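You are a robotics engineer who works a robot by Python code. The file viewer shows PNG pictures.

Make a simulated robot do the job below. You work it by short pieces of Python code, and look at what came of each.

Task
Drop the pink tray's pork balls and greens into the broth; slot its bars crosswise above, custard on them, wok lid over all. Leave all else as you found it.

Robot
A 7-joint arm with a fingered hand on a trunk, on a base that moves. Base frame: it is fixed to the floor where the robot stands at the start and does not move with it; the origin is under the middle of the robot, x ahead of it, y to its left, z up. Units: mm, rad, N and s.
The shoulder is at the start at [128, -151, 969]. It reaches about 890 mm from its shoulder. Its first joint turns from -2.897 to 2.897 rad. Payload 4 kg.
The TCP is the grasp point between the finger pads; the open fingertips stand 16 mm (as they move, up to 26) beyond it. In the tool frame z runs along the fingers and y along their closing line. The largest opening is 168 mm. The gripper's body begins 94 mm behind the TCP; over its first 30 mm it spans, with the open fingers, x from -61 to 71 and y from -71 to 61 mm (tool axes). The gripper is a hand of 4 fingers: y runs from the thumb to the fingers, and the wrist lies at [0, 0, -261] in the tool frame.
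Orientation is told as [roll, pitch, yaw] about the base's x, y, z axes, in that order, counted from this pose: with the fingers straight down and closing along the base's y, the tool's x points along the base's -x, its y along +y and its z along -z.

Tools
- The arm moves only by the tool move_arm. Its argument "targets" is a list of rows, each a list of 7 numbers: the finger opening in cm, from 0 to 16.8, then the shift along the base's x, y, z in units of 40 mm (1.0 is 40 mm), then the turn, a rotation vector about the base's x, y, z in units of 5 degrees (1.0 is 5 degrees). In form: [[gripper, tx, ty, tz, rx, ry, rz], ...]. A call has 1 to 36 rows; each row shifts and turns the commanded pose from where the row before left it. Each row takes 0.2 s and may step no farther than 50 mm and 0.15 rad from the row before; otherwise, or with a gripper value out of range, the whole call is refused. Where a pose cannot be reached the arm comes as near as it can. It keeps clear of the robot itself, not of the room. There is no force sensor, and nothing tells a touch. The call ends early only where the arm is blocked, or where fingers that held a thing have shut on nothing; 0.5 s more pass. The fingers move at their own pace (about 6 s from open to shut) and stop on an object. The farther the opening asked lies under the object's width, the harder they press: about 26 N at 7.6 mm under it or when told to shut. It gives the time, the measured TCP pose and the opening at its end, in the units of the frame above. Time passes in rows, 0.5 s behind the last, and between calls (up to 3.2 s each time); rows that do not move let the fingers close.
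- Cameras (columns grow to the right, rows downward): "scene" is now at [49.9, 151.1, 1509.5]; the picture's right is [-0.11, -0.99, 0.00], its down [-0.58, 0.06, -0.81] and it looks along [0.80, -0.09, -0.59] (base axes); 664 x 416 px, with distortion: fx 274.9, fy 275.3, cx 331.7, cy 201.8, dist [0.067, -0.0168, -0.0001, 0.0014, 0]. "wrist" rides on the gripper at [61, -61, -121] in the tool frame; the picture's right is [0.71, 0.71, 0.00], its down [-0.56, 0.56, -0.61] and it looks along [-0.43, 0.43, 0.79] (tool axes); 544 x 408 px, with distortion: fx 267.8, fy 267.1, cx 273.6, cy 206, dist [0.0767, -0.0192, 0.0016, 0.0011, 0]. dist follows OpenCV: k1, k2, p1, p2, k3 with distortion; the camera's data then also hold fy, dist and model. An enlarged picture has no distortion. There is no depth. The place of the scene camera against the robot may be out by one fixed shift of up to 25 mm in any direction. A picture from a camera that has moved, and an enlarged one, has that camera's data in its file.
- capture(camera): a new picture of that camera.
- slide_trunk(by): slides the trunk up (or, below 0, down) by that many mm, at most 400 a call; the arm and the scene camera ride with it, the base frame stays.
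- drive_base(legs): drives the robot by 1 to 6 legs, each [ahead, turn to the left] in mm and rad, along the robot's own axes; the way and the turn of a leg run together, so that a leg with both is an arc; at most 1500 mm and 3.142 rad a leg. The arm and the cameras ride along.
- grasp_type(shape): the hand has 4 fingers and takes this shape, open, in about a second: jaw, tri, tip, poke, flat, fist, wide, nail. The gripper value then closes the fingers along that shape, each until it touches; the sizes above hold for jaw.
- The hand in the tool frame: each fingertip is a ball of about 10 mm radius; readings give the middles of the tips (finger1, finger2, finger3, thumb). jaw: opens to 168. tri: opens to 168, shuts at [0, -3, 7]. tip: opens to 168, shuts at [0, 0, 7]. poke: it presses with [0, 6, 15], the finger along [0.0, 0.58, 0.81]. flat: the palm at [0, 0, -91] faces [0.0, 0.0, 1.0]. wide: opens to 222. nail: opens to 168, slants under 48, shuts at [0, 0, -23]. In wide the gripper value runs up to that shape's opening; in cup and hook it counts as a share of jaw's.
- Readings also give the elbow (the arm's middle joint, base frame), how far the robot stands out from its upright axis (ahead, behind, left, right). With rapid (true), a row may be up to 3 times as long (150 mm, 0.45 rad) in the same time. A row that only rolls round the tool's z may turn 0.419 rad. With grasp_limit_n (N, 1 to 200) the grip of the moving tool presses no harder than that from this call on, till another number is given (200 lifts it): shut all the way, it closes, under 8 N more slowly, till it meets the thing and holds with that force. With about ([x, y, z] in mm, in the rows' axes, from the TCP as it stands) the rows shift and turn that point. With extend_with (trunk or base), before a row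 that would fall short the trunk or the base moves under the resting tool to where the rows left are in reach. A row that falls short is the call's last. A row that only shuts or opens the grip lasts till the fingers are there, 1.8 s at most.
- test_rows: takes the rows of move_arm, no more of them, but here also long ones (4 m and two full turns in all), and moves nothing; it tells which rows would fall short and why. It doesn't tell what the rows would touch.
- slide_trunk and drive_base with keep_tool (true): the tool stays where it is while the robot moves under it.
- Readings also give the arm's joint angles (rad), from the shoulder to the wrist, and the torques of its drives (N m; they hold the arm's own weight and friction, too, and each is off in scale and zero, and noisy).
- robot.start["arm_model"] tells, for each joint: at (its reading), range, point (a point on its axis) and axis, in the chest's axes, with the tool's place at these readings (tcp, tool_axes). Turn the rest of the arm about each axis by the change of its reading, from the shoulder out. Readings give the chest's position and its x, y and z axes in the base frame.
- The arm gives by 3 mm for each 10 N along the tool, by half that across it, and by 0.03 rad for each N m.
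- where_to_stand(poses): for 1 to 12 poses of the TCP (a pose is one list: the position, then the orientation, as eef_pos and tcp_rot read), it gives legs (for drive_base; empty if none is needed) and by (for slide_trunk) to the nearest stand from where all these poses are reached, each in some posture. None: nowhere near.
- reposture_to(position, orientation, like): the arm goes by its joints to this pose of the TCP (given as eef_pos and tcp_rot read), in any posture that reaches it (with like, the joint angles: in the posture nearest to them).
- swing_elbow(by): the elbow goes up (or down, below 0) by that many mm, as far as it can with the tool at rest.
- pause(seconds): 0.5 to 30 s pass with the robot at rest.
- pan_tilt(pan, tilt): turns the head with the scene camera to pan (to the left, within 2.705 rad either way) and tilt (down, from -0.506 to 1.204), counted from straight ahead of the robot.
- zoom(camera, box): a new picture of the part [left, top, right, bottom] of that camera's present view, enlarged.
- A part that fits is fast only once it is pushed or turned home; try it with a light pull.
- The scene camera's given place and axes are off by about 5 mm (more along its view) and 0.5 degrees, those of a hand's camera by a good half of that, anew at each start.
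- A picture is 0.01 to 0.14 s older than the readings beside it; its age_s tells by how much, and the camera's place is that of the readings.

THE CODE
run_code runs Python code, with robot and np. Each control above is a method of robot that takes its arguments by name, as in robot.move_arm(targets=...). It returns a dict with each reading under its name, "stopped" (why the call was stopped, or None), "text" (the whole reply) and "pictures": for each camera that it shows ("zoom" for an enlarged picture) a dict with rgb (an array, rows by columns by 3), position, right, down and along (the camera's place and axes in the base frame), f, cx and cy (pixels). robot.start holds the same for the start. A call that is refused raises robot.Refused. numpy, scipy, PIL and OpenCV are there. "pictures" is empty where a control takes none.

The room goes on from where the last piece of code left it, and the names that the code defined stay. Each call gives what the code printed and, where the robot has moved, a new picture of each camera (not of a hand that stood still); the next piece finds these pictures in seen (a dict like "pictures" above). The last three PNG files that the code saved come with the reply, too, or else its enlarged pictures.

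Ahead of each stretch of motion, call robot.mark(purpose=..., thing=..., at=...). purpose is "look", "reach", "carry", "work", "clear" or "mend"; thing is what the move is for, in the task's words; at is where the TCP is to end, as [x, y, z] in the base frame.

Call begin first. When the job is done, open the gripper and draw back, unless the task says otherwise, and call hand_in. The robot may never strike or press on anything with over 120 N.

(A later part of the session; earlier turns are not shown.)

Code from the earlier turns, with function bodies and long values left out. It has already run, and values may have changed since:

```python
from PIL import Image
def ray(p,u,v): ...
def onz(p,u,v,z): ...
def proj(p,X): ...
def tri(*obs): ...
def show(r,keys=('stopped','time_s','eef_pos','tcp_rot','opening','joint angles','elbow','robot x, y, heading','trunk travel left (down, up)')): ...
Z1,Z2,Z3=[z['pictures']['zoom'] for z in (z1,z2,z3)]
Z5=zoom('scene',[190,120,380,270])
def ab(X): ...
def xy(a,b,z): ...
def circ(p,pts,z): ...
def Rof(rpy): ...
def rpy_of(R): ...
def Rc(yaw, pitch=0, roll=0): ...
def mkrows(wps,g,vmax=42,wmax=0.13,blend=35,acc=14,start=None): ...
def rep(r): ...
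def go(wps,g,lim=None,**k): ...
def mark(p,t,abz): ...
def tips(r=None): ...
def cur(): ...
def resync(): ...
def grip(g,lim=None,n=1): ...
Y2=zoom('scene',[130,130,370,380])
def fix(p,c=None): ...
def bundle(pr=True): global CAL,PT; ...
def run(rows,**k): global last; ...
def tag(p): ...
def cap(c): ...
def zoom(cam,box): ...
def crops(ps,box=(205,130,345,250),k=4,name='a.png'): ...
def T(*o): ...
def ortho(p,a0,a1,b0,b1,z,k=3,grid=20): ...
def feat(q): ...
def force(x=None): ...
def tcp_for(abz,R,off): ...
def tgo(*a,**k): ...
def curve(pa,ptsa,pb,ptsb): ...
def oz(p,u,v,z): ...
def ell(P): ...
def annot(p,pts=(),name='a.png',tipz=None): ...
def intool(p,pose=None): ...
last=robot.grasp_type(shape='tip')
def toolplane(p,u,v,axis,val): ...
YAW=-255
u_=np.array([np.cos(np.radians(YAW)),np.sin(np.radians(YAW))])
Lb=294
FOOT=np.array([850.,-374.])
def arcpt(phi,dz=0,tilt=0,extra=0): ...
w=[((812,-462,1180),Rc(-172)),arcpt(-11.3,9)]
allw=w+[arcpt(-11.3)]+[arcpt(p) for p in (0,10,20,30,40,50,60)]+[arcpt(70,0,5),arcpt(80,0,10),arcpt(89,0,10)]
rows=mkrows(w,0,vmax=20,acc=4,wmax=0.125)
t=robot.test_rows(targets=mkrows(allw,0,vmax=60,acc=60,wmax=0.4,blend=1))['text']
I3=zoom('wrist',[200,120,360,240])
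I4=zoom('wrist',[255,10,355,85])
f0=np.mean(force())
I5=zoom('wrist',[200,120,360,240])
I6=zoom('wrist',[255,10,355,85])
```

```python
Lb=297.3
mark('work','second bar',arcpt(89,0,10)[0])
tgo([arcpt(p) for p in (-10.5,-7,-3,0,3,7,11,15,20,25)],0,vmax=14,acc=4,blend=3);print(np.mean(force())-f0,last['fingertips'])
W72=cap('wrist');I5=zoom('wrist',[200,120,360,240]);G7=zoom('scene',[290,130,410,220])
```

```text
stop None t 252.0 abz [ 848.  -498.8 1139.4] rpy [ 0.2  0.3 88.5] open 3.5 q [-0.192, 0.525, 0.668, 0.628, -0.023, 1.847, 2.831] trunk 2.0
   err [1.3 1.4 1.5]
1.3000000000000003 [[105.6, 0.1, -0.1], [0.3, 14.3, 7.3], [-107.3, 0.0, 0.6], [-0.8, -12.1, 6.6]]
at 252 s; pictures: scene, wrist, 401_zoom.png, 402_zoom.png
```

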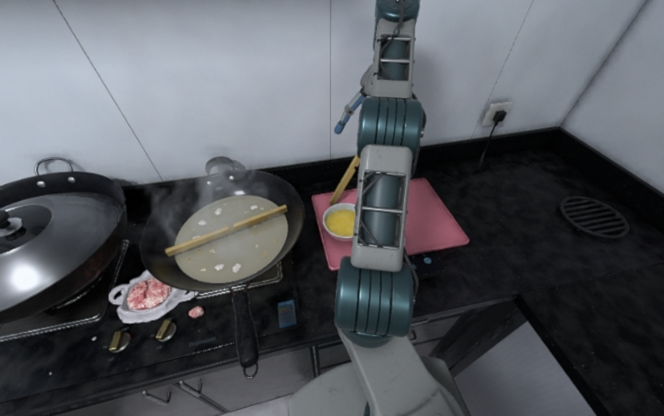

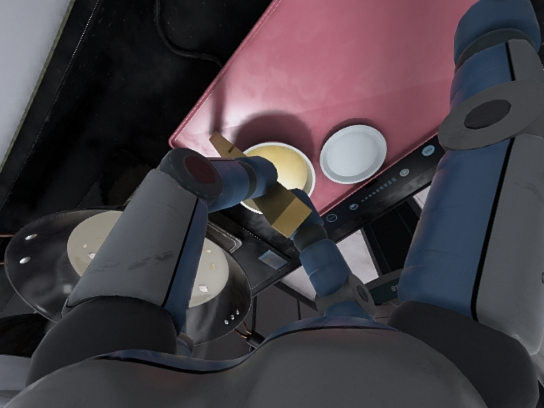

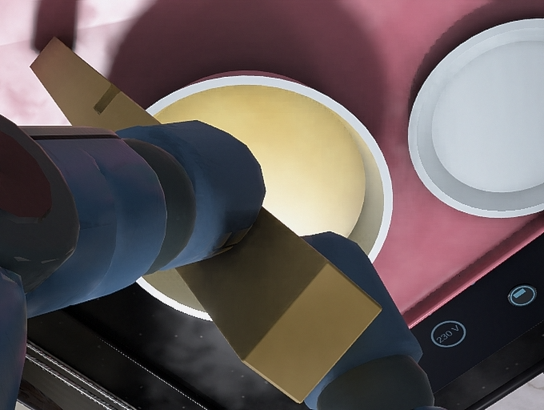

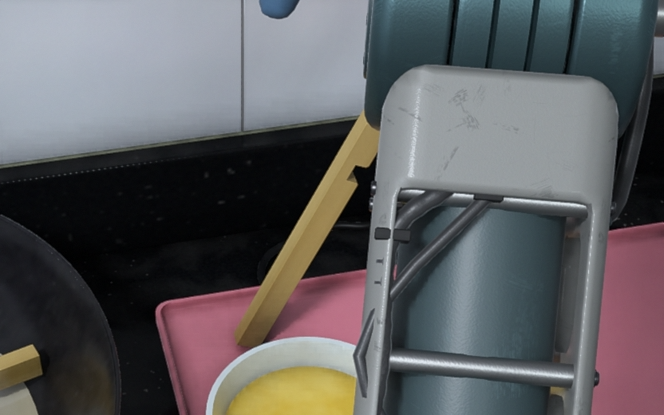

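```python
c1,c2,e1=toolplane(I5,244,361,(0,1,0),-5),toolplane(I5,328,263,(0,1,0),-5),toolplane(I5,53,37,(0,1,0),-5)
print(c1,c2,e1,'foot',oz(G7,250,348,861))
d=(e1-c2)/np.linalg.norm(e1-c2);v=np.array([0,-5,7])-c2;print('along',v@d,'from notch face',np.linalg.norm(v-(v@d)*d))
tgo([arcpt(30,0,0,1),arcpt(40,0,0,2),arcpt(50,0,0,3),arcpt(60,0,1,3),arcpt(70,0,6,3),arcpt(80,0,10,3),arcpt(85,0,10,3)],0,vmax=22,acc=5,blend=10);print(force(),last['fingertips'],[ab(t) for t in tips()])
W73=cap('wrist');I5=zoom('wrist',[200,120,360,240]);G7=zoom('scene',[308,165,438,246])
```

```text
[  3.2  -5.  -33. ] [ 18.6  -5.  -25.9] [-135.3   -5.   314.9] foot [ 848.7 -376.2  861. ]
along 37.639525320272135 from notch face 3.4111777532976917
stop None t 256.0 abz [ 813.2 -679.1  899.8] rpy [  0.1 -10.1  83.3] open 5.8 q [-0.061, 0.686, 1.419, 0.098, 0.82, 1.778, 1.794] trunk 2.0
   err [ 0.5 -1.2  1.9]
(np.float64(1.2), np.float64(-0.0)) [[105.6, 0.1, -0.1], [0.1, 14.2, 7.2], [-107.3, 0.0, 0.6], [0.4, -13.2, 7.0]] [array([ 801. , -782.4,  881.4]), array([ 799.3, -676.3,  892.7]), array([ 825.6, -574.1,  918. ]), array([ 826.4, -679.8,  892.8])]
at 256 s; pictures: scene, wrist, 406_zoom.png, 407_zoom.png
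```

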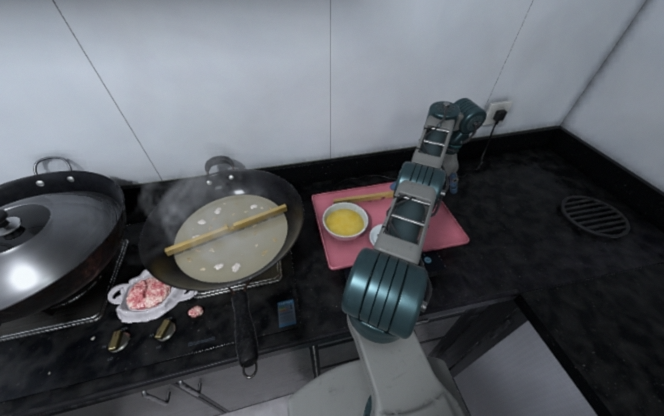

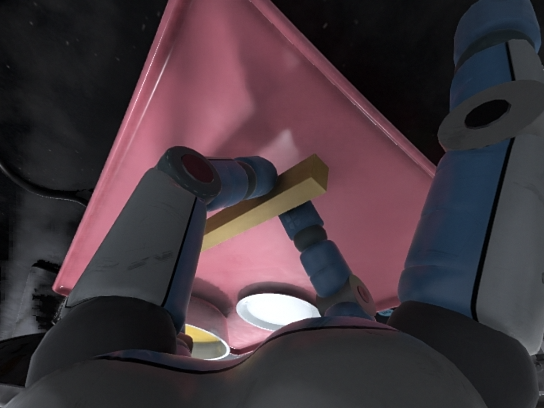

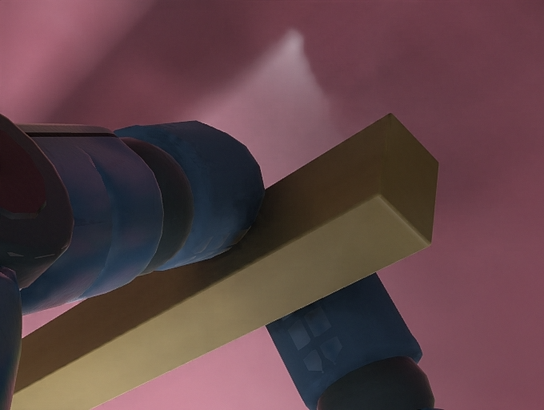

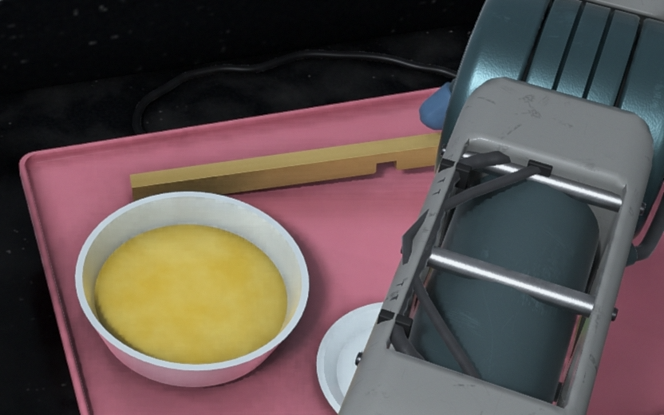

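```python
Re=Rc(-277,-10,0)
tgo([(tcp_for((812.5,-676,867.3),Re,(0,0,7.5)),None)],0,vmax=8,acc=4);print(force(),[ab(t) for t in tips()])
P=[cap('wrist')]
mark('clear','second bar',(815,-660,925))
try: grip(26,200)
except RuntimeError: pass
P.append(cap('wrist'));crops(P,box=(190,100,390,260),k=3)
G7=zoom('scene',[308,165,438,246])
```

```text
stop None t 257.2 abz [ 812.8 -677.   875.8] rpy [  0.  -10.1  83.3] open 5.8 q [-0.007, 0.604, 1.484, 0.066, 0.97, 1.758, 1.67] trunk 2.0
   err [0.5 0.3 1.1]
(np.float64(2.9), np.float64(0.0)) [array([ 800.6, -780.3,  857.4]), array([ 798.9, -674.2,  868.7]), array([ 825.2, -572. ,  894. ]), array([ 826.1, -677.7,  868.8])]
stop None t 258.5 abz [ 812.9 -677.1  875.7] rpy [  0.1 -10.1  83.3] open 25.7 q [-0.007, 0.604, 1.484, 0.066, 0.97, 1.756, 1.67] trunk 2.0
   err [0.6 0.2 1. ]
   tips [[122.9, -0.2, -11.2], [0.3, 22.6, 6.8], [-121.8, 0.8, -10.2], [1.1, -23.7, 7.4]]
at 259 s; pictures: scene, wrist, a.png
```

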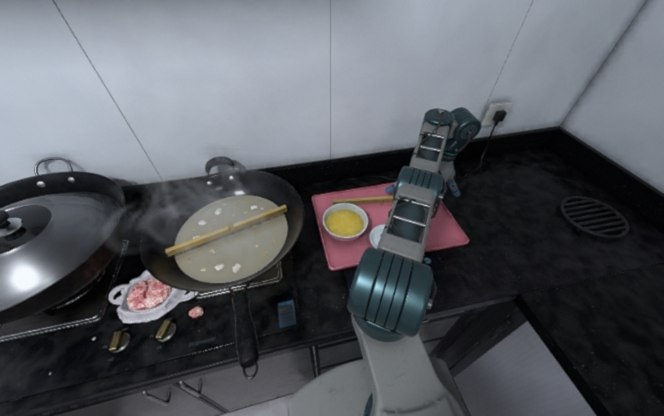

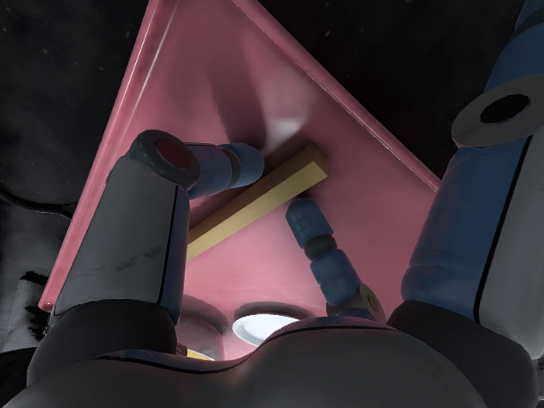

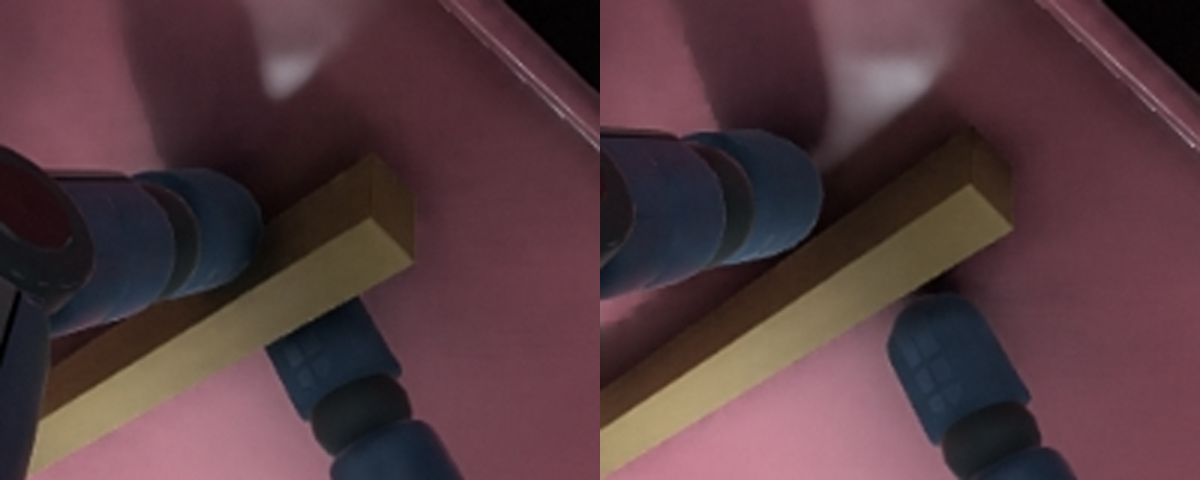

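```python
W74=intool(P[-1]);print('right end',oz(W74,313.3,161,878),oz(W74,327.7,176,878),'left end',oz(G7,131,176,879))
mark('reach','second bar',(828,-543,881))
tgo([((812,-672,915),None),((820,-610,935),Rc(-250))],26,vmax=24,acc=8,blend=15)
last=robot.grasp_type(shape='jaw')
tgo([((827,-550,925),Rc(-232)),((828,-543,903),None)],31,vmax=6,acc=6,wmax=0.03,blend=10)
if last['opening']>34: grip(31)
print(last['fingertips'])
H9=intool(zoom('wrist',[190,115,370,250]));annot(H9,tipz=878);W75=intool(cap('wrist'))
```

```text
right end [ 813.9 -709.2  878. ] [ 802.5 -707.6  878. ] left end [ 858.4 -382.8  879. ]
stop None t 260.6 abz [ 821.4 -608.4  937.7] rpy [  0.3   0.2 110. ] open 25.6 q [-0.394, 0.869, 1.215, 0.358, 1.093, 1.564, 1.203] trunk 2.0
   err [1.4 1.6 2.7]
stop None t 265.0 abz [ 829.5 -542.2  903.2] rpy [  0.1   0.5 128.1] open 31.1 q [-0.641, 1.038, 1.347, 0.222, 1.096, 1.566, 0.96] trunk 2.0
   err [1.5 0.8 0.2]
[[25.4, -0.3, 6.7], [-0.1, 24.4, 5.9], [-25.0, 0.0, 5.1], [-0.2, -25.4, 6.7]]
at 265 s; pictures: scene, wrist, a.png
```

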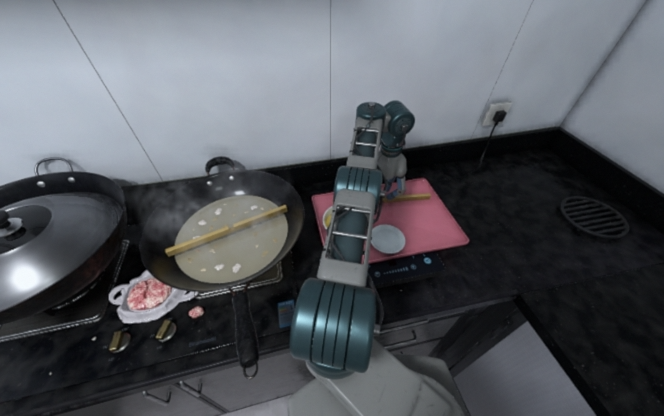

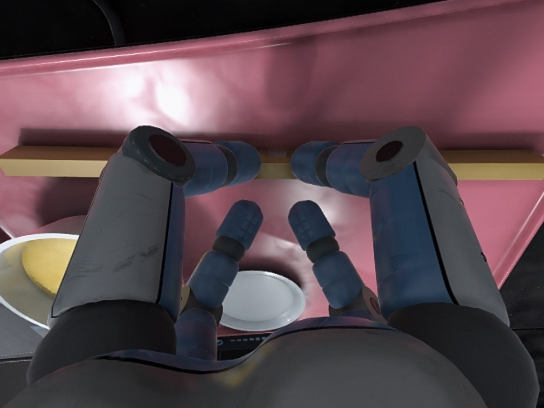

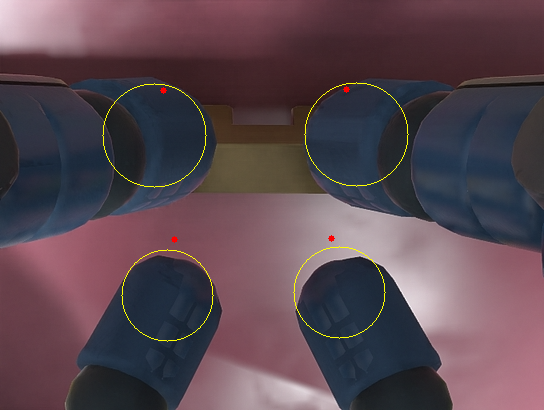

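```python
print('ring',T((Y2,331,400),(Z1,228,380),(Z5,467,309)))
last=robot.swing_elbow(by=160);rep(last);print(last['elbow'])
H9=intool(zoom('wrist',[190,115,370,250]));annot(H9,tipz=878)
```

```text
ring (array([ 385.5, -128.9, 1005.4]), [1.7, 2.1, 0.5])
stop None t 267.6 abz [ 829.4 -541.7  903. ] rpy [  0.2   0.2 128.1] open 31.2 q [-0.307, 0.771, 0.735, 1.349, 0.007, 1.058, 1.984] trunk 2.0
[375.7, -620.9, 1275.0]
at 268 s; pictures: scene, wrist, a.png
```

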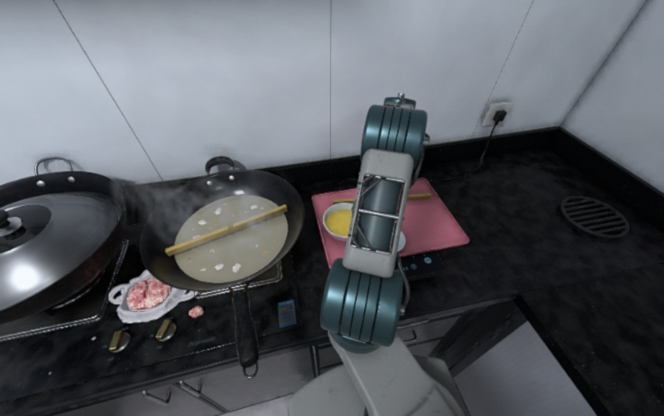

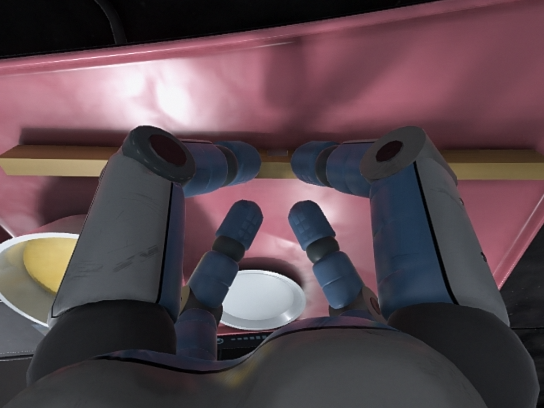

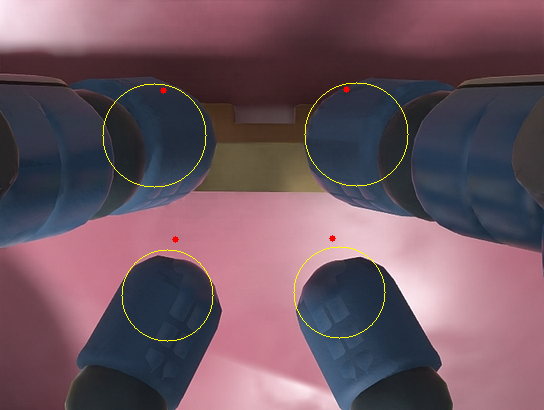

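```python
tgo([((829.3,-544,880.3),None)],31,vmax=9,acc=5);print(force(),[ab(t) for t in tips()])
H10=zoom('wrist',[190,115,370,250])
def bright(im,g=0.6): return (255*(im/255.)**g).astype(np.uint8)
Image.fromarray(bright(H10['rgb'])).save('a.png')
```

```text
stop None t 268.9 abz [ 830.3 -544.3  881.4] rpy [  0.2  -0.1 128. ] open 31.2 q [-0.305, 0.771, 0.78, 1.353, 0.005, 1.009, 1.984] trunk 2.0
   err [ 1.  -0.3  1.1]
(np.float64(1.3), np.float64(-0.4)) [array([ 846.2, -564.2,  874.7]), array([ 811. , -559.3,  875.6]), array([ 814.9, -524.7,  876.3]), array([ 850.2, -528.6,  874.6])]
at 269 s; pictures: scene, wrist, a.png
```

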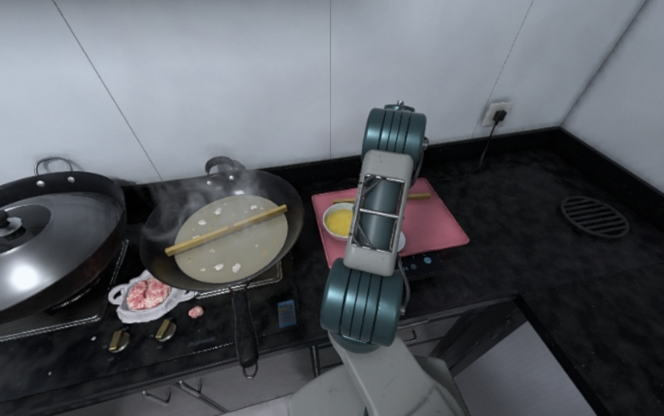

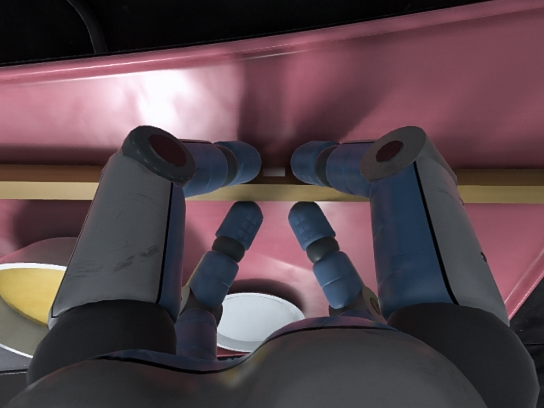

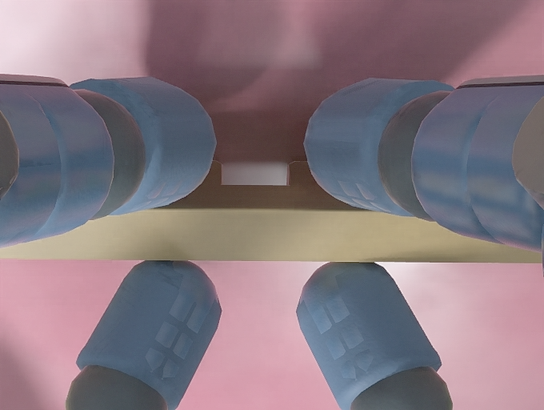

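```python
d=xy(0.1,0.8,0)/40
run([[2.9,*d.tolist(),0,0,0],[0,0,0,0,0,0,0]],grasp_limit_n=5);print(last['fingertips'])
H11=zoom('wrist',[190,115,370,250])
mark('carry','second bar',(777,-66.5,926))
tgo([((829.4,-543.2,900),None)],0,vmax=7,acc=3.5);print(last['fingertips'],force())
H12=zoom('wrist',[190,115,370,250]);W76=cap('wrist')
Image.fromarray(bright(np.hstack([H11['rgb'],H12['rgb']]))).save('a.png')
```

```text
stop None t 270.3 abz [ 830.5 -542.6  881.6] rpy [  0.2  -0.1 128. ] open 26.1 q [-0.307, 0.771, 0.78, 1.354, 0.005, 1.009, 1.986] trunk 2.0
   err [1.1 0.6 1.3]
[[18.3, 0.3, 5.7], [0.0, 20.6, 5.6], [-21.0, -0.2, 4.5], [-0.2, -19.5, 4.9]]
stop None t 271.6 abz [ 830.6 -544.5  900.8] rpy [  0.2   0.  128.1] open 24.6 q [-0.302, 0.764, 0.744, 1.346, 0.005, 1.054, 1.988] trunk 2.0
   err [ 1.2 -1.3  0.8]
[[18.3, 0.3, 5.7], [0.0, 20.6, 5.6], [-19.8, -0.1, 4.8], [0.9, -18.8, 6.0]] (np.float64(0.6), np.float64(-1.8))
at 272 s; pictures: scene, wrist, a.png
```

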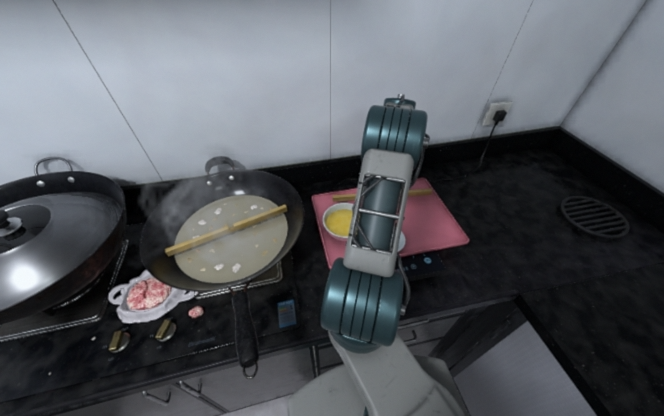

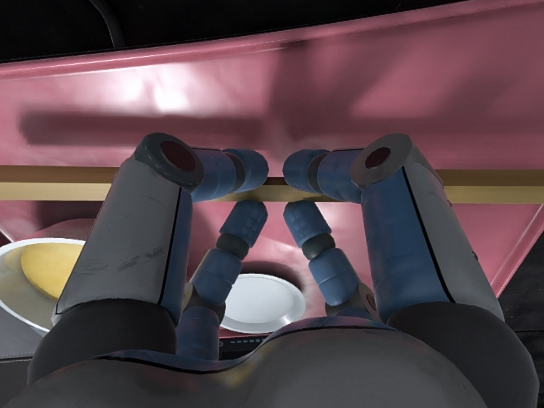

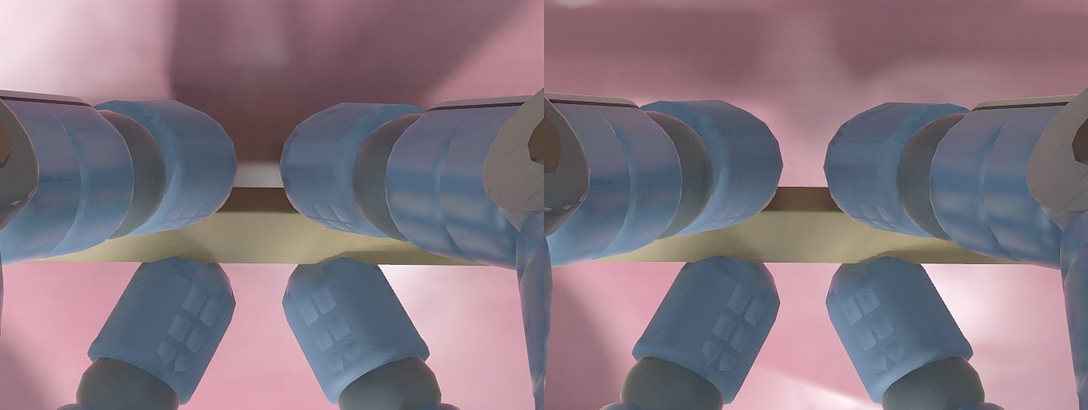

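```python
rows=mkrows([((826,-540,965),None),((812,-480,1018),Rc(-215)),((785,-130,1018),Rc(-119.2)),((777.3,-65.5,990),None),((777.3,-65.5,955),None)],0,vmax=30,acc=8,blend=25,wmax=0.13)
t=robot.test_rows(targets=rows)['text'];print(len(rows),t)
if t.startswith('every'):
    n=len(rows)-9
    run(rows[:n-2]+[[0,*(np.array(r_[1:])*k).tolist()] for r_,k in [(rows[n-2],.7),(rows[n-2],.3)]])
    G8=zoom('scene',[200,240,400,390])
```

```text
25 every row is in reach
fingertips at the last pose, as now bent (base frame): [[700.0, -363.0, 950.0], [698.0, -392.0, 950.0], [669.0, -387.0, 951.0], [674.0, -360.0, 950.0]]
stop None t 275.4 abz [ 796.1 -257.4 1019.1] rpy [   0.3    0.1 -154.1] open 25.5 q [-0.583, 0.499, 0.318, 1.593, 0.012, 1.225, 1.166] trunk 2.0
   err [1.2 0.9 1.1]
at 275 s; pictures: scene, wrist, 435_zoom.png
```

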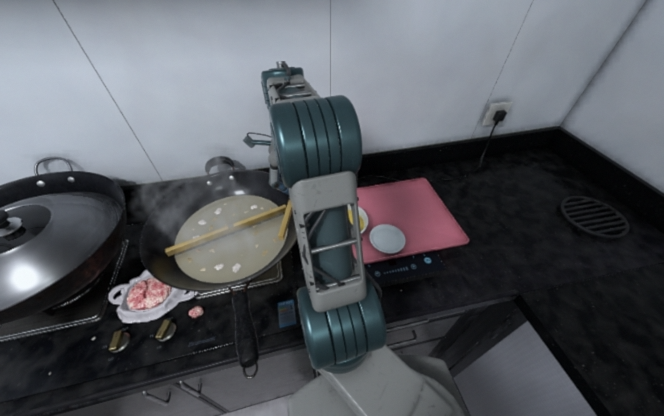

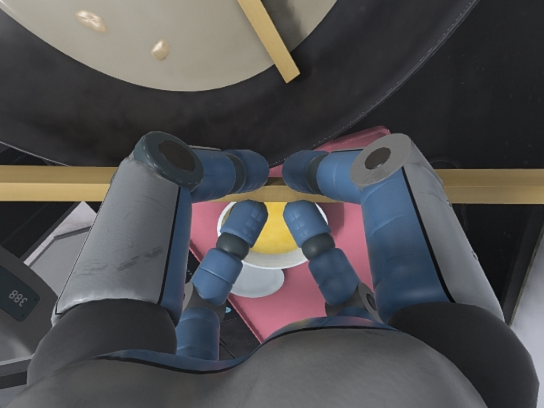

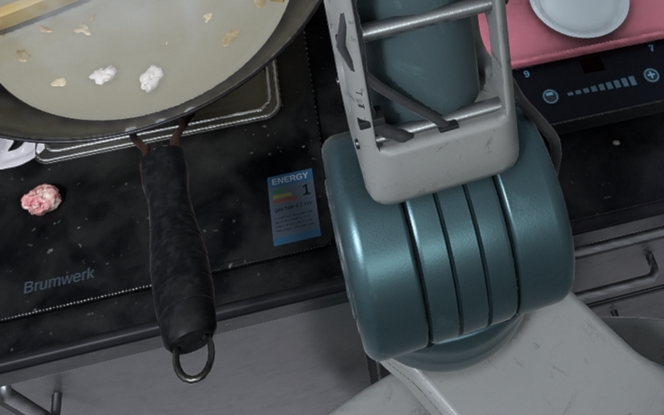

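```python
tgo([((785,-120,1018),Rc(-119.2)),((777,-66,990),None),((777,-66,955),None)],0,vmax=26,acc=7,blend=20,wmax=0.12)
H13=zoom('wrist',[190,115,370,250]);W77=cap('wrist');G9=zoom('scene',[195,195,265,247]);H14=zoom('wrist',[230,130,320,198])
print(last['fingertips'])
```

```text
stop None t 278.3 abz [779.2 -64.3 957. ] rpy [   0.1    0.2 -119.3] open 23.8 q [-0.728, 0.246, 0.543, 1.478, -0.003, 1.115, 0.97] trunk 2.0
   err [2.2 1.7 2. ]
[[18.1, -0.5, 6.1], [0.6, 20.0, 6.0], [-19.9, 0.1, 6.5], [0.1, -18.9, 5.4]]
at 278 s; pictures: scene, wrist, 438_zoom.png, 440_zoom.png, 441_zoom.png
```

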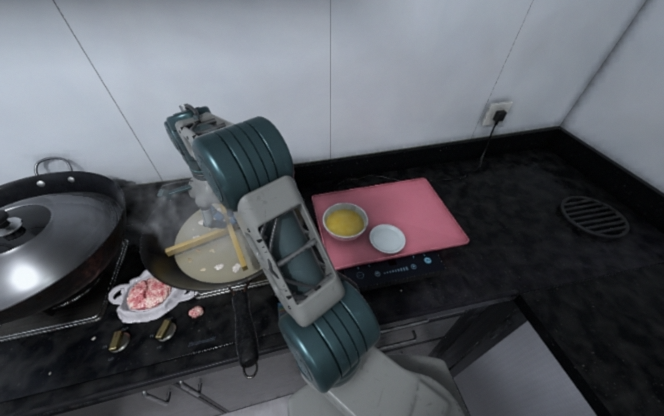

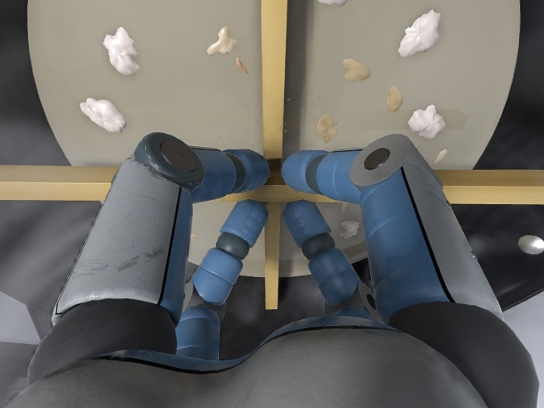

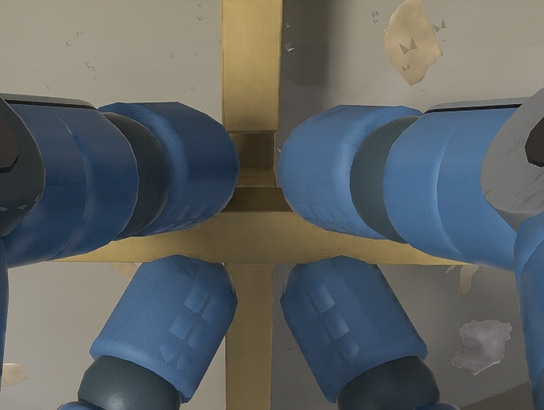

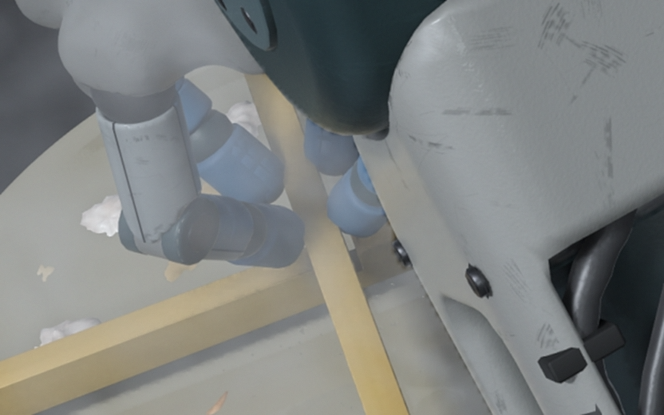

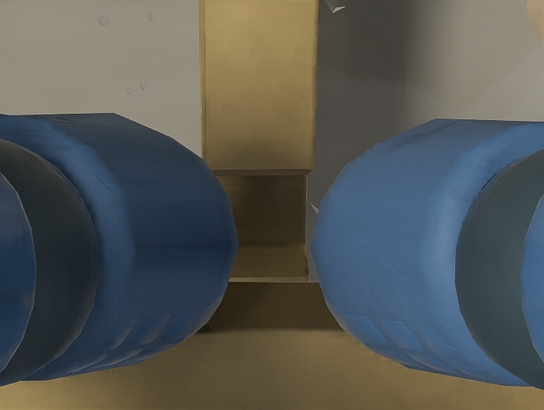

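```python
def tz(p,u,v,z):
    X=toolplane_raw(p,u,v,z);return np.array([(X[0]+X[1])/2**.5,(-X[0]+X[1])/2**.5,X[2]]).round(2)  # image-right, away from camera, depth
def toolplane_raw(p,u,v,z):
    q=fix(intool(p,(np.zeros(3),np.eye(3))));o,d=ray(q,u,v);return o+d*(z-o[2])/d[2]
for zt in (2.5,4.5):
    print('held top near/far',tz(H13,259,211.5,zt),tz(H13,259,263,zt),'ceiling',tz(H13,259,187,zt+9),'ends',tz(W77,2,200,zt),tz(W77,542,204,zt),'notch',tz(H10,221,184,zt+9),tz(H10,289,185,zt+9))
    zl=zt+31
    print(' lower near notch edge',tz(H14,203,170,zl),tz(H14,314,170,zl),'far floor',tz(H14,270,243,zl+9),'far top',tz(H14,270,279,zl+0.5))
    print(' lower line',tz(W77,274,2,zl),tz(H13,252.5,2,zl),tz(H13,249.5,266,zl),tz(H13,249,408,zl),tz(W77,271.5,309,zl))
    print(' finger gap centre',tz(H13,258.5,165,7),tz(H13,258.5,292,7))
```

```text
held top near/far [ 0.6  -4.55  2.5 ] [0.71 7.28 2.5 ] ceiling [ 0.62 -4.27 11.5 ] ends [-151.57    7.01    2.5 ] [148.84   7.53   2.5 ] notch [-6.69 -4.89 11.5 ] [ 6.39 -4.76 11.5 ]
 lower near notch edge [-7.1  -4.76 33.5 ] [ 4.84 -4.84 33.5 ] far floor [ 0.23  9.45 42.5 ] far top [ 0.22  9.17 34.  ]
 lower line [ -0.9  -83.46  33.5 ] [ -0.85 -32.38  33.5 ] [-1.25 31.48 33.5 ] [-1.25 81.   33.5 ] [ -1.84 169.93  33.5 ]
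 finger gap centre [  0.45 -11.73   7.  ] [ 0.73 18.1   7.  ]
held top near/far [ 0.61 -3.24  4.5 ] [0.73 8.78 4.5 ] ceiling [ 0.64 -3.04 13.5 ] ends [-153.98    8.51    4.5 ] [151.22   9.04   4.5 ] notch [-6.78 -3.67 13.5 ] [ 6.49 -3.54 13.5 ]
 lower near notch edge [-7.18 -3.71 35.5 ] [ 4.91 -3.79 35.5 ] far floor [ 0.24 10.61 44.5 ] far top [ 0.23 10.39 36.  ]
 lower line [ -0.9  -83.41  35.5 ] [ -0.85 -31.68  35.5 ] [-1.26 32.99 35.5 ] [-1.26 83.15 35.5 ] [ -1.86 173.21  35.5 ]
 finger gap centre [  0.45 -11.73   7.  ] [ 0.73 18.1   7.  ]
at 278 s; pictures: none, as the robot has not moved
```

```python
tgo([((775.6,-67.2,944.5),None)],0,vmax=5,acc=4)
H15=zoom('wrist',[190,115,370,250]);H16=zoom('wrist',[230,130,320,198]);G9=zoom('scene',[200,205,255,246])
```

```text
stop None t 279.5 abz [776.5 -67.4 944.5] rpy [   0.1    0.2 -119.3] open 23.3 q [-0.73, 0.25, 0.55, 1.506, -0.003, 1.079, 0.969] trunk 2.0
   err [ 0.9 -0.2  0. ]
at 279 s; pictures: scene, wrist, 444_zoom.png, 445_zoom.png, 446_zoom.png
```

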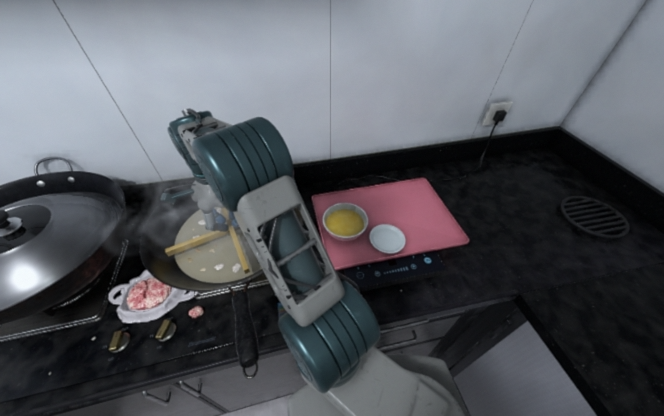

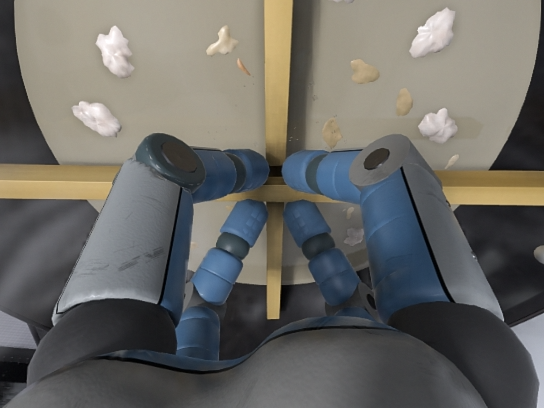

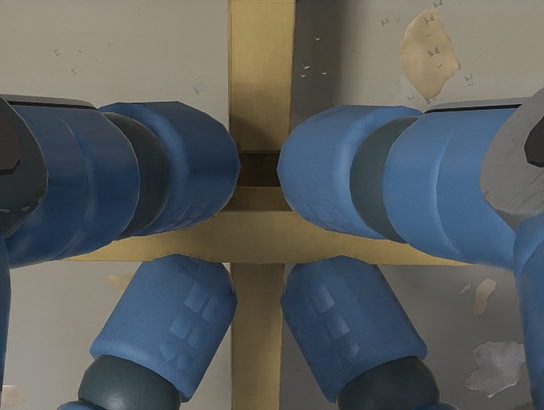

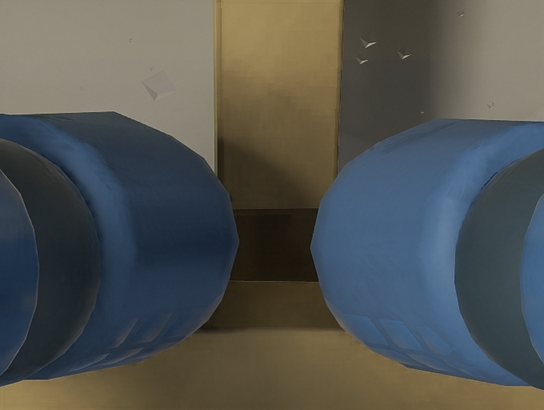

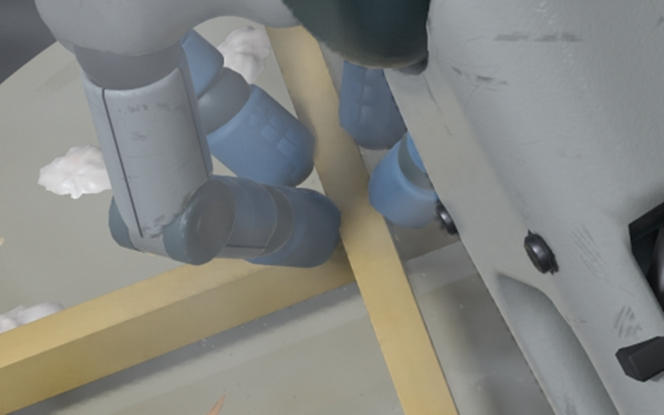

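```python
for zl in (21.5,22.5,23.5): print(zl,tz(H16,277,209,zl),tz(H16,217,130,zl),tz(H16,339,130,zl),tz(H15,256.5,266,zl))
print('held bottom edge would be',tz(H11,259,162,20.5))
```

```text
21.5 [ 0.8  -6.73 21.5 ] [ -5.16 -15.42  21.5 ] [  6.76 -15.5   21.5 ] [ 0.36 22.39 21.5 ]
22.5 [ 0.81 -6.18 22.5 ] [ -5.19 -14.93  22.5 ] [  6.82 -15.01  22.5 ] [ 0.37 23.14 22.5 ]
23.5 [ 0.82 -5.62 23.5 ] [ -5.22 -14.43  23.5 ] [  6.87 -14.51  23.5 ] [ 0.37 23.9  23.5 ]
held bottom edge would be [ 0.65 -4.61 20.5 ]
at 279 s; pictures: none, as the robot has not moved
```

```python
mark('work','second bar',(775.6,-67.1,924))
f0=np.mean(force());print(f0)
P=[]
for z in (936,929,924):
    tgo([((775.6,-67.1,z),None)],0,vmax=3,acc=3);f=np.mean(force())-f0;print(z,f,last['fingertips'])
    P.append(zoom('wrist',[190,115,370,250]))
    if f>4.5:break
Image.fromarray(np.hstack([p['rgb'] for p in P])).save('a.png')
G9=zoom('scene',[200,205,255,246]);G10=zoom('scene',[140,160,320,300])
```

```text
-0.1
stop None t 280.6 abz [777.6 -67.9 936.1] rpy [   0.1    0.2 -119.3] open 23.6 q [-0.773, 0.311, 0.571, 1.504, -0.003, 1.059, 0.951] trunk 2.0
   err [ 2.  -0.8  0.1]
936 -0.30000000000000004 [[18.1, -0.2, 5.2], [0.6, 20.0, 6.0], [-20.0, 0.0, 5.4], [0.1, -18.9, 5.4]]
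stop None t 281.8 abz [777.6 -66.3 929. ] rpy [   0.1    0.3 -119.3] open 23.2 q [-0.775, 0.311, 0.579, 1.515, -0.003, 1.04, 0.953] trunk 2.0
   err [2.  0.8 0. ]
929 1.7000000000000002 [[17.5, -0.2, 6.0], [0.6, 20.0, 6.0], [-20.1, -0.5, 6.0], [0.1, -18.9, 5.4]]
stop None t 282.7 abz [777.6 -66.5 927.5] rpy [   0.1    0.3 -119.3] open 24.4 q [-0.773, 0.312, 0.586, 1.518, -0.005, 1.03, 0.953] trunk 2.0
   err [2.  0.6 3.5]
924 5.4 [[18.5, 0.3, 6.8], [0.6, 20.0, 6.0], [-20.1, -0.5, 6.0], [0.5, -19.5, 6.2]]
at 283 s; pictures: scene, wrist, a.png
```

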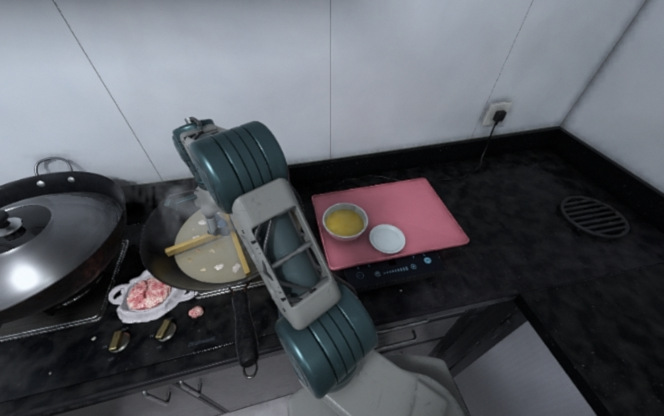

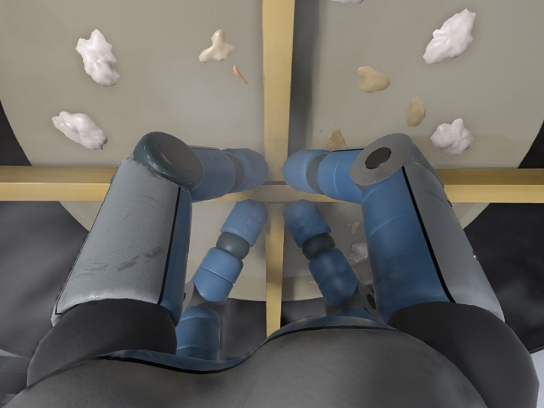

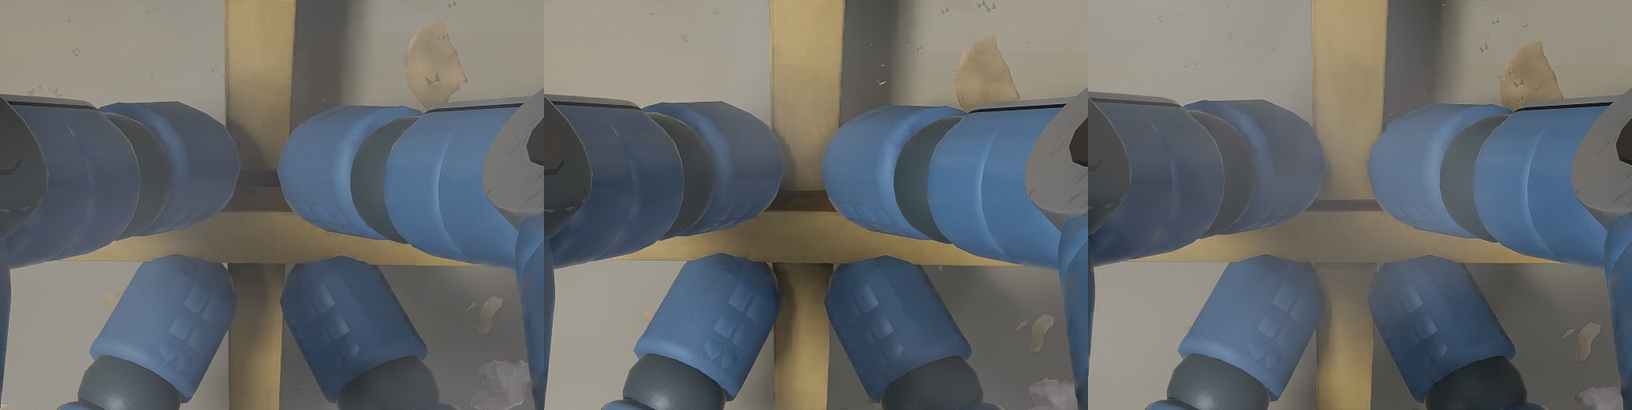

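```python
tgo([((775.6,-67.1,921.5),None)],0,vmax=3,acc=3);print(np.mean(force())-f0)
P=[zoom('wrist',[190,115,370,250])]
mark('clear','second bar',(775.6,-67.1,924))
try: run([[0,0,0,2.5/40,0,0,0],[4.0,0,0,0,0,0,0]],grasp_limit_n=5)
except RuntimeError: pass
print(last['fingertips'])
P.append(zoom('wrist',[190,115,370,250]));P.append(zoom('wrist',[230,160,320,228]))
Image.fromarray(np.hstack([p['rgb'] for p in P])).save('a.png')
```

```text
stop None t 283.5 abz [776.1 -66.6 924.5] rpy [   0.2    0.3 -119.3] open 24.7 q [-0.773, 0.311, 0.59, 1.518, -0.003, 1.025, 0.953] trunk 2.0
   err [0.5 0.5 3. ]
6.449999999999999
stop None t 284.6 abz [775.5 -66.4 924.6] rpy [   0.1    0.3 -119.2] open 41.3 q [-0.775, 0.311, 0.588, 1.522, -0.003, 1.026, 0.953] trunk 2.0
   err [-0.1  0.7  0.6]
[[28.9, 0.4, 5.8], [0.1, 28.8, 6.1], [-28.2, 0.0, 6.2], [-0.5, -29.1, 6.3]]
at 285 s; pictures: scene, wrist, a.png
```

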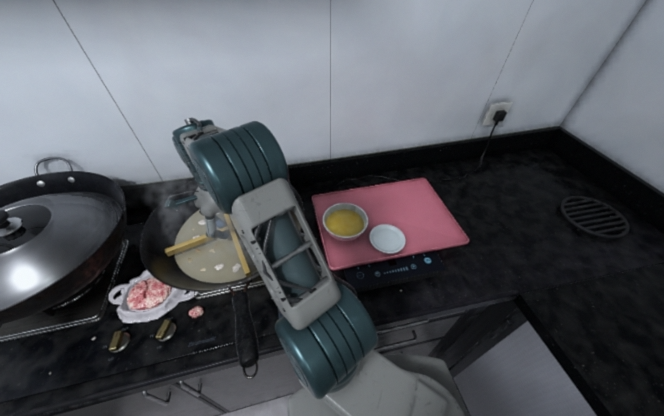

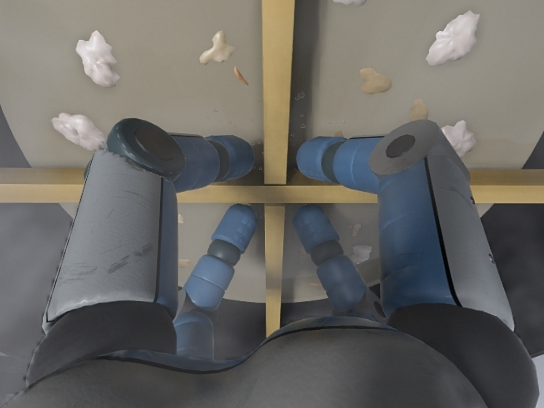

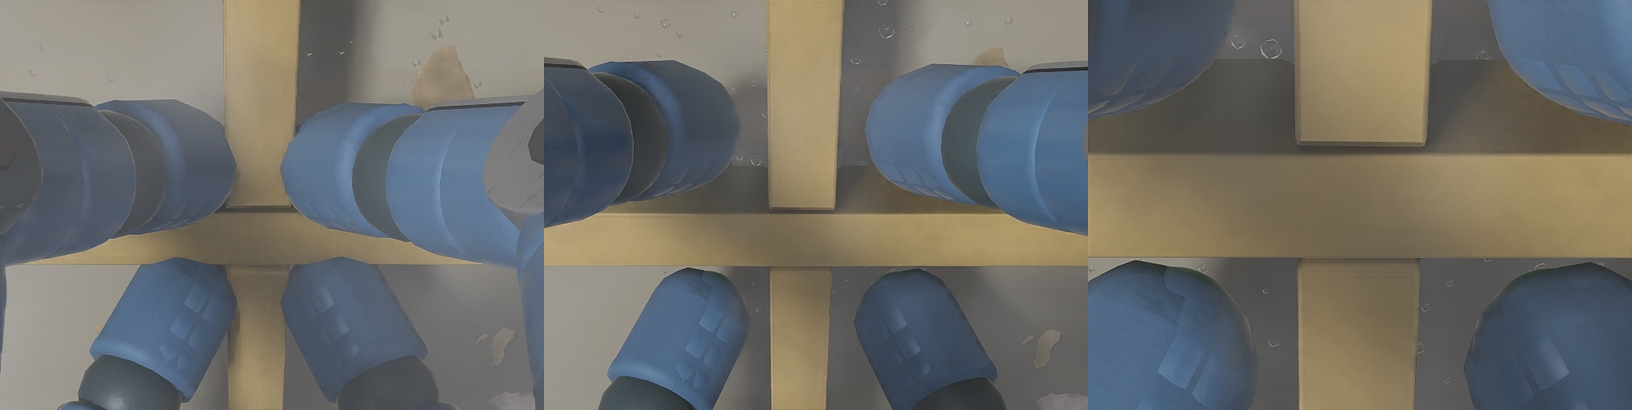

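```python
mark('reach','custard bowl',(746,-391.5,894))
tgo([((775,-70,1015),None),((750,-370,1015),None),((745.5,-391.5,985),None),((745.5,-391.5,935),None)],160,vmax=28,acc=8,blend=25,lim=200)
print(last['fingertips'])
W78=intool(cap('wrist'));G10=zoom('scene',[140,160,320,300]);J1=intool(zoom('wrist',[130,50,420,268]));annot(J1,tipz=902)
```

```text
stop None t 289.0 abz [ 746.3 -392.2  934.1] rpy [   0.2    0.  -119.2] open 159.1 q [-0.333, 0.529, 0.232, 2.028, 0.002, 0.878, 0.288] trunk 2.0
   err [ 0.8 -0.7 -0.9]
[[88.5, 0.4, 7.2], [0.1, 89.0, 6.8], [-90.5, 0.5, 6.9], [-0.1, -89.1, 5.5]]
at 289 s; pictures: scene, wrist, a.png
```

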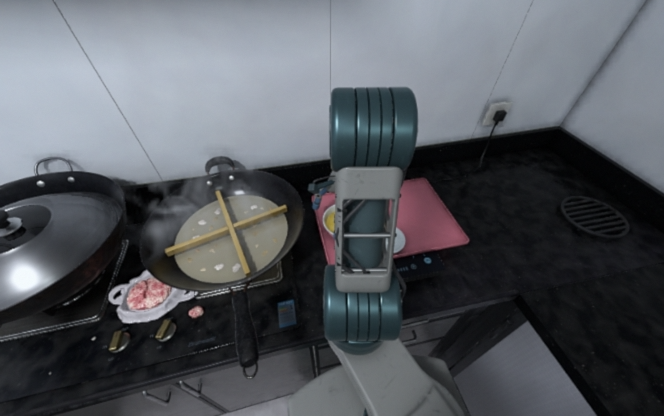

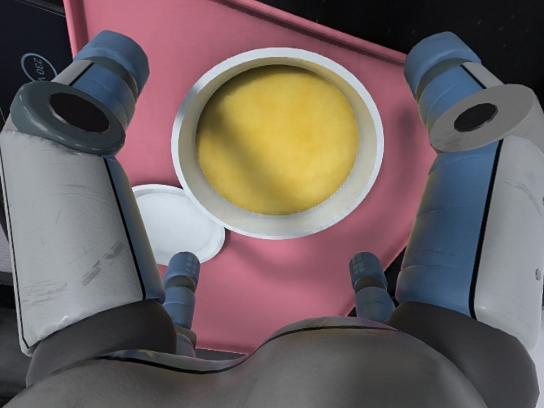

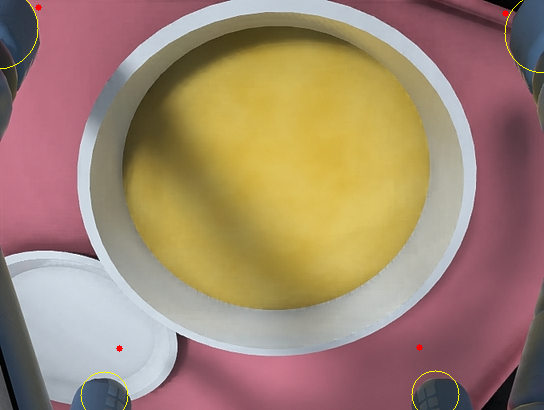

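```python
rp=[(171,143),(200,77),(277,47),(353,76),(384,143),(355,208),(276,240),(200,207)]
for z in (899,902): print(z,circ(fix(W78),rp,z))
c=circ(fix(W78),rp,901)[0];d=c[:2]-ab(last['eef_pos'])[:2];print(d)
assert np.abs(d).max()<5
BP=np.array([745.5,-391.5])+d
tgo([((*BP,893),None)],158,vmax=14,acc=6);f0=np.mean(force());print(force())
grip(0,12,n=2);print(force())
W79=cap('wrist')
```

```text
899 (array([ 748.9, -393.9,   68.3]), np.float64(1.3))
902 (array([ 748.4, -392.3,   67. ]), np.float64(1.3))
[ 2.3 -0.7]
stop None t 290.4 abz [ 748.5 -392.2  894.1] rpy [   0.2   -0.  -119.1] open 157.6 q [-0.332, 0.524, 0.335, 2.058, 0.002, 0.747, 0.291] trunk 2.0
   err [0.7 0.  1.1]
(np.float64(-0.7), np.float64(0.8))
stop None t 292.8 abz [ 748.3 -392.   894.3] rpy [   0.2    0.  -119.2] open 127.6 q [-0.332, 0.524, 0.333, 2.058, 0.002, 0.747, 0.291] trunk 2.0
   err [0.5 0.2 1.3]
   tips [[70.8, 0.6, 6.5], [-0.1, 73.3, 7.0], [-74.9, 0.0, 7.0], [-0.1, -70.3, 7.2]]
(np.float64(-0.3), np.float64(-1.9))
at 293 s; pictures: scene, wrist
```

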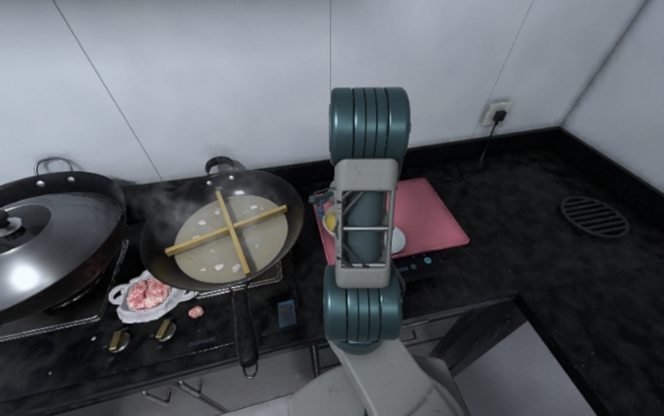

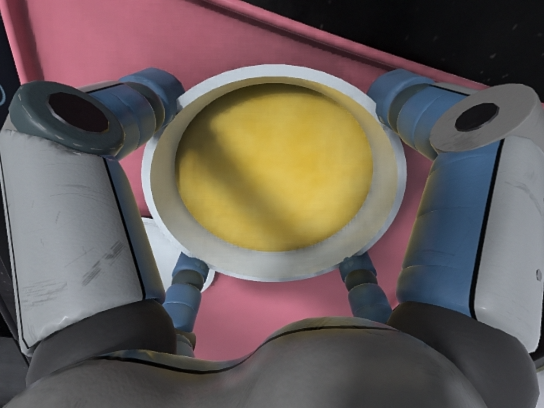

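```python
mark('carry','custard bowl',(777,-66,956))
tgo([((*BP,915),None)],0,vmax=6,acc=2.5);print(force(),last['fingertips'])
W80=cap('wrist');crops([W79,W80],box=(110,40,440,310),k=2)
```

```text
stop None t 294.4 abz [ 748.5 -392.5  916.1] rpy [   0.2    0.  -119.2] open 127.4 q [-0.367, 0.574, 0.291, 2.025, 0.002, 0.822, 0.276] trunk 2.0
   err [ 0.7 -0.3  1.1]
(np.float64(-2.1), np.float64(-2.2)) [[70.8, 0.6, 6.5], [-0.1, 73.3, 7.0], [-74.9, 0.0, 7.0], [-0.1, -70.3, 7.2]]
at 294 s; pictures: scene, wrist, a.png
```

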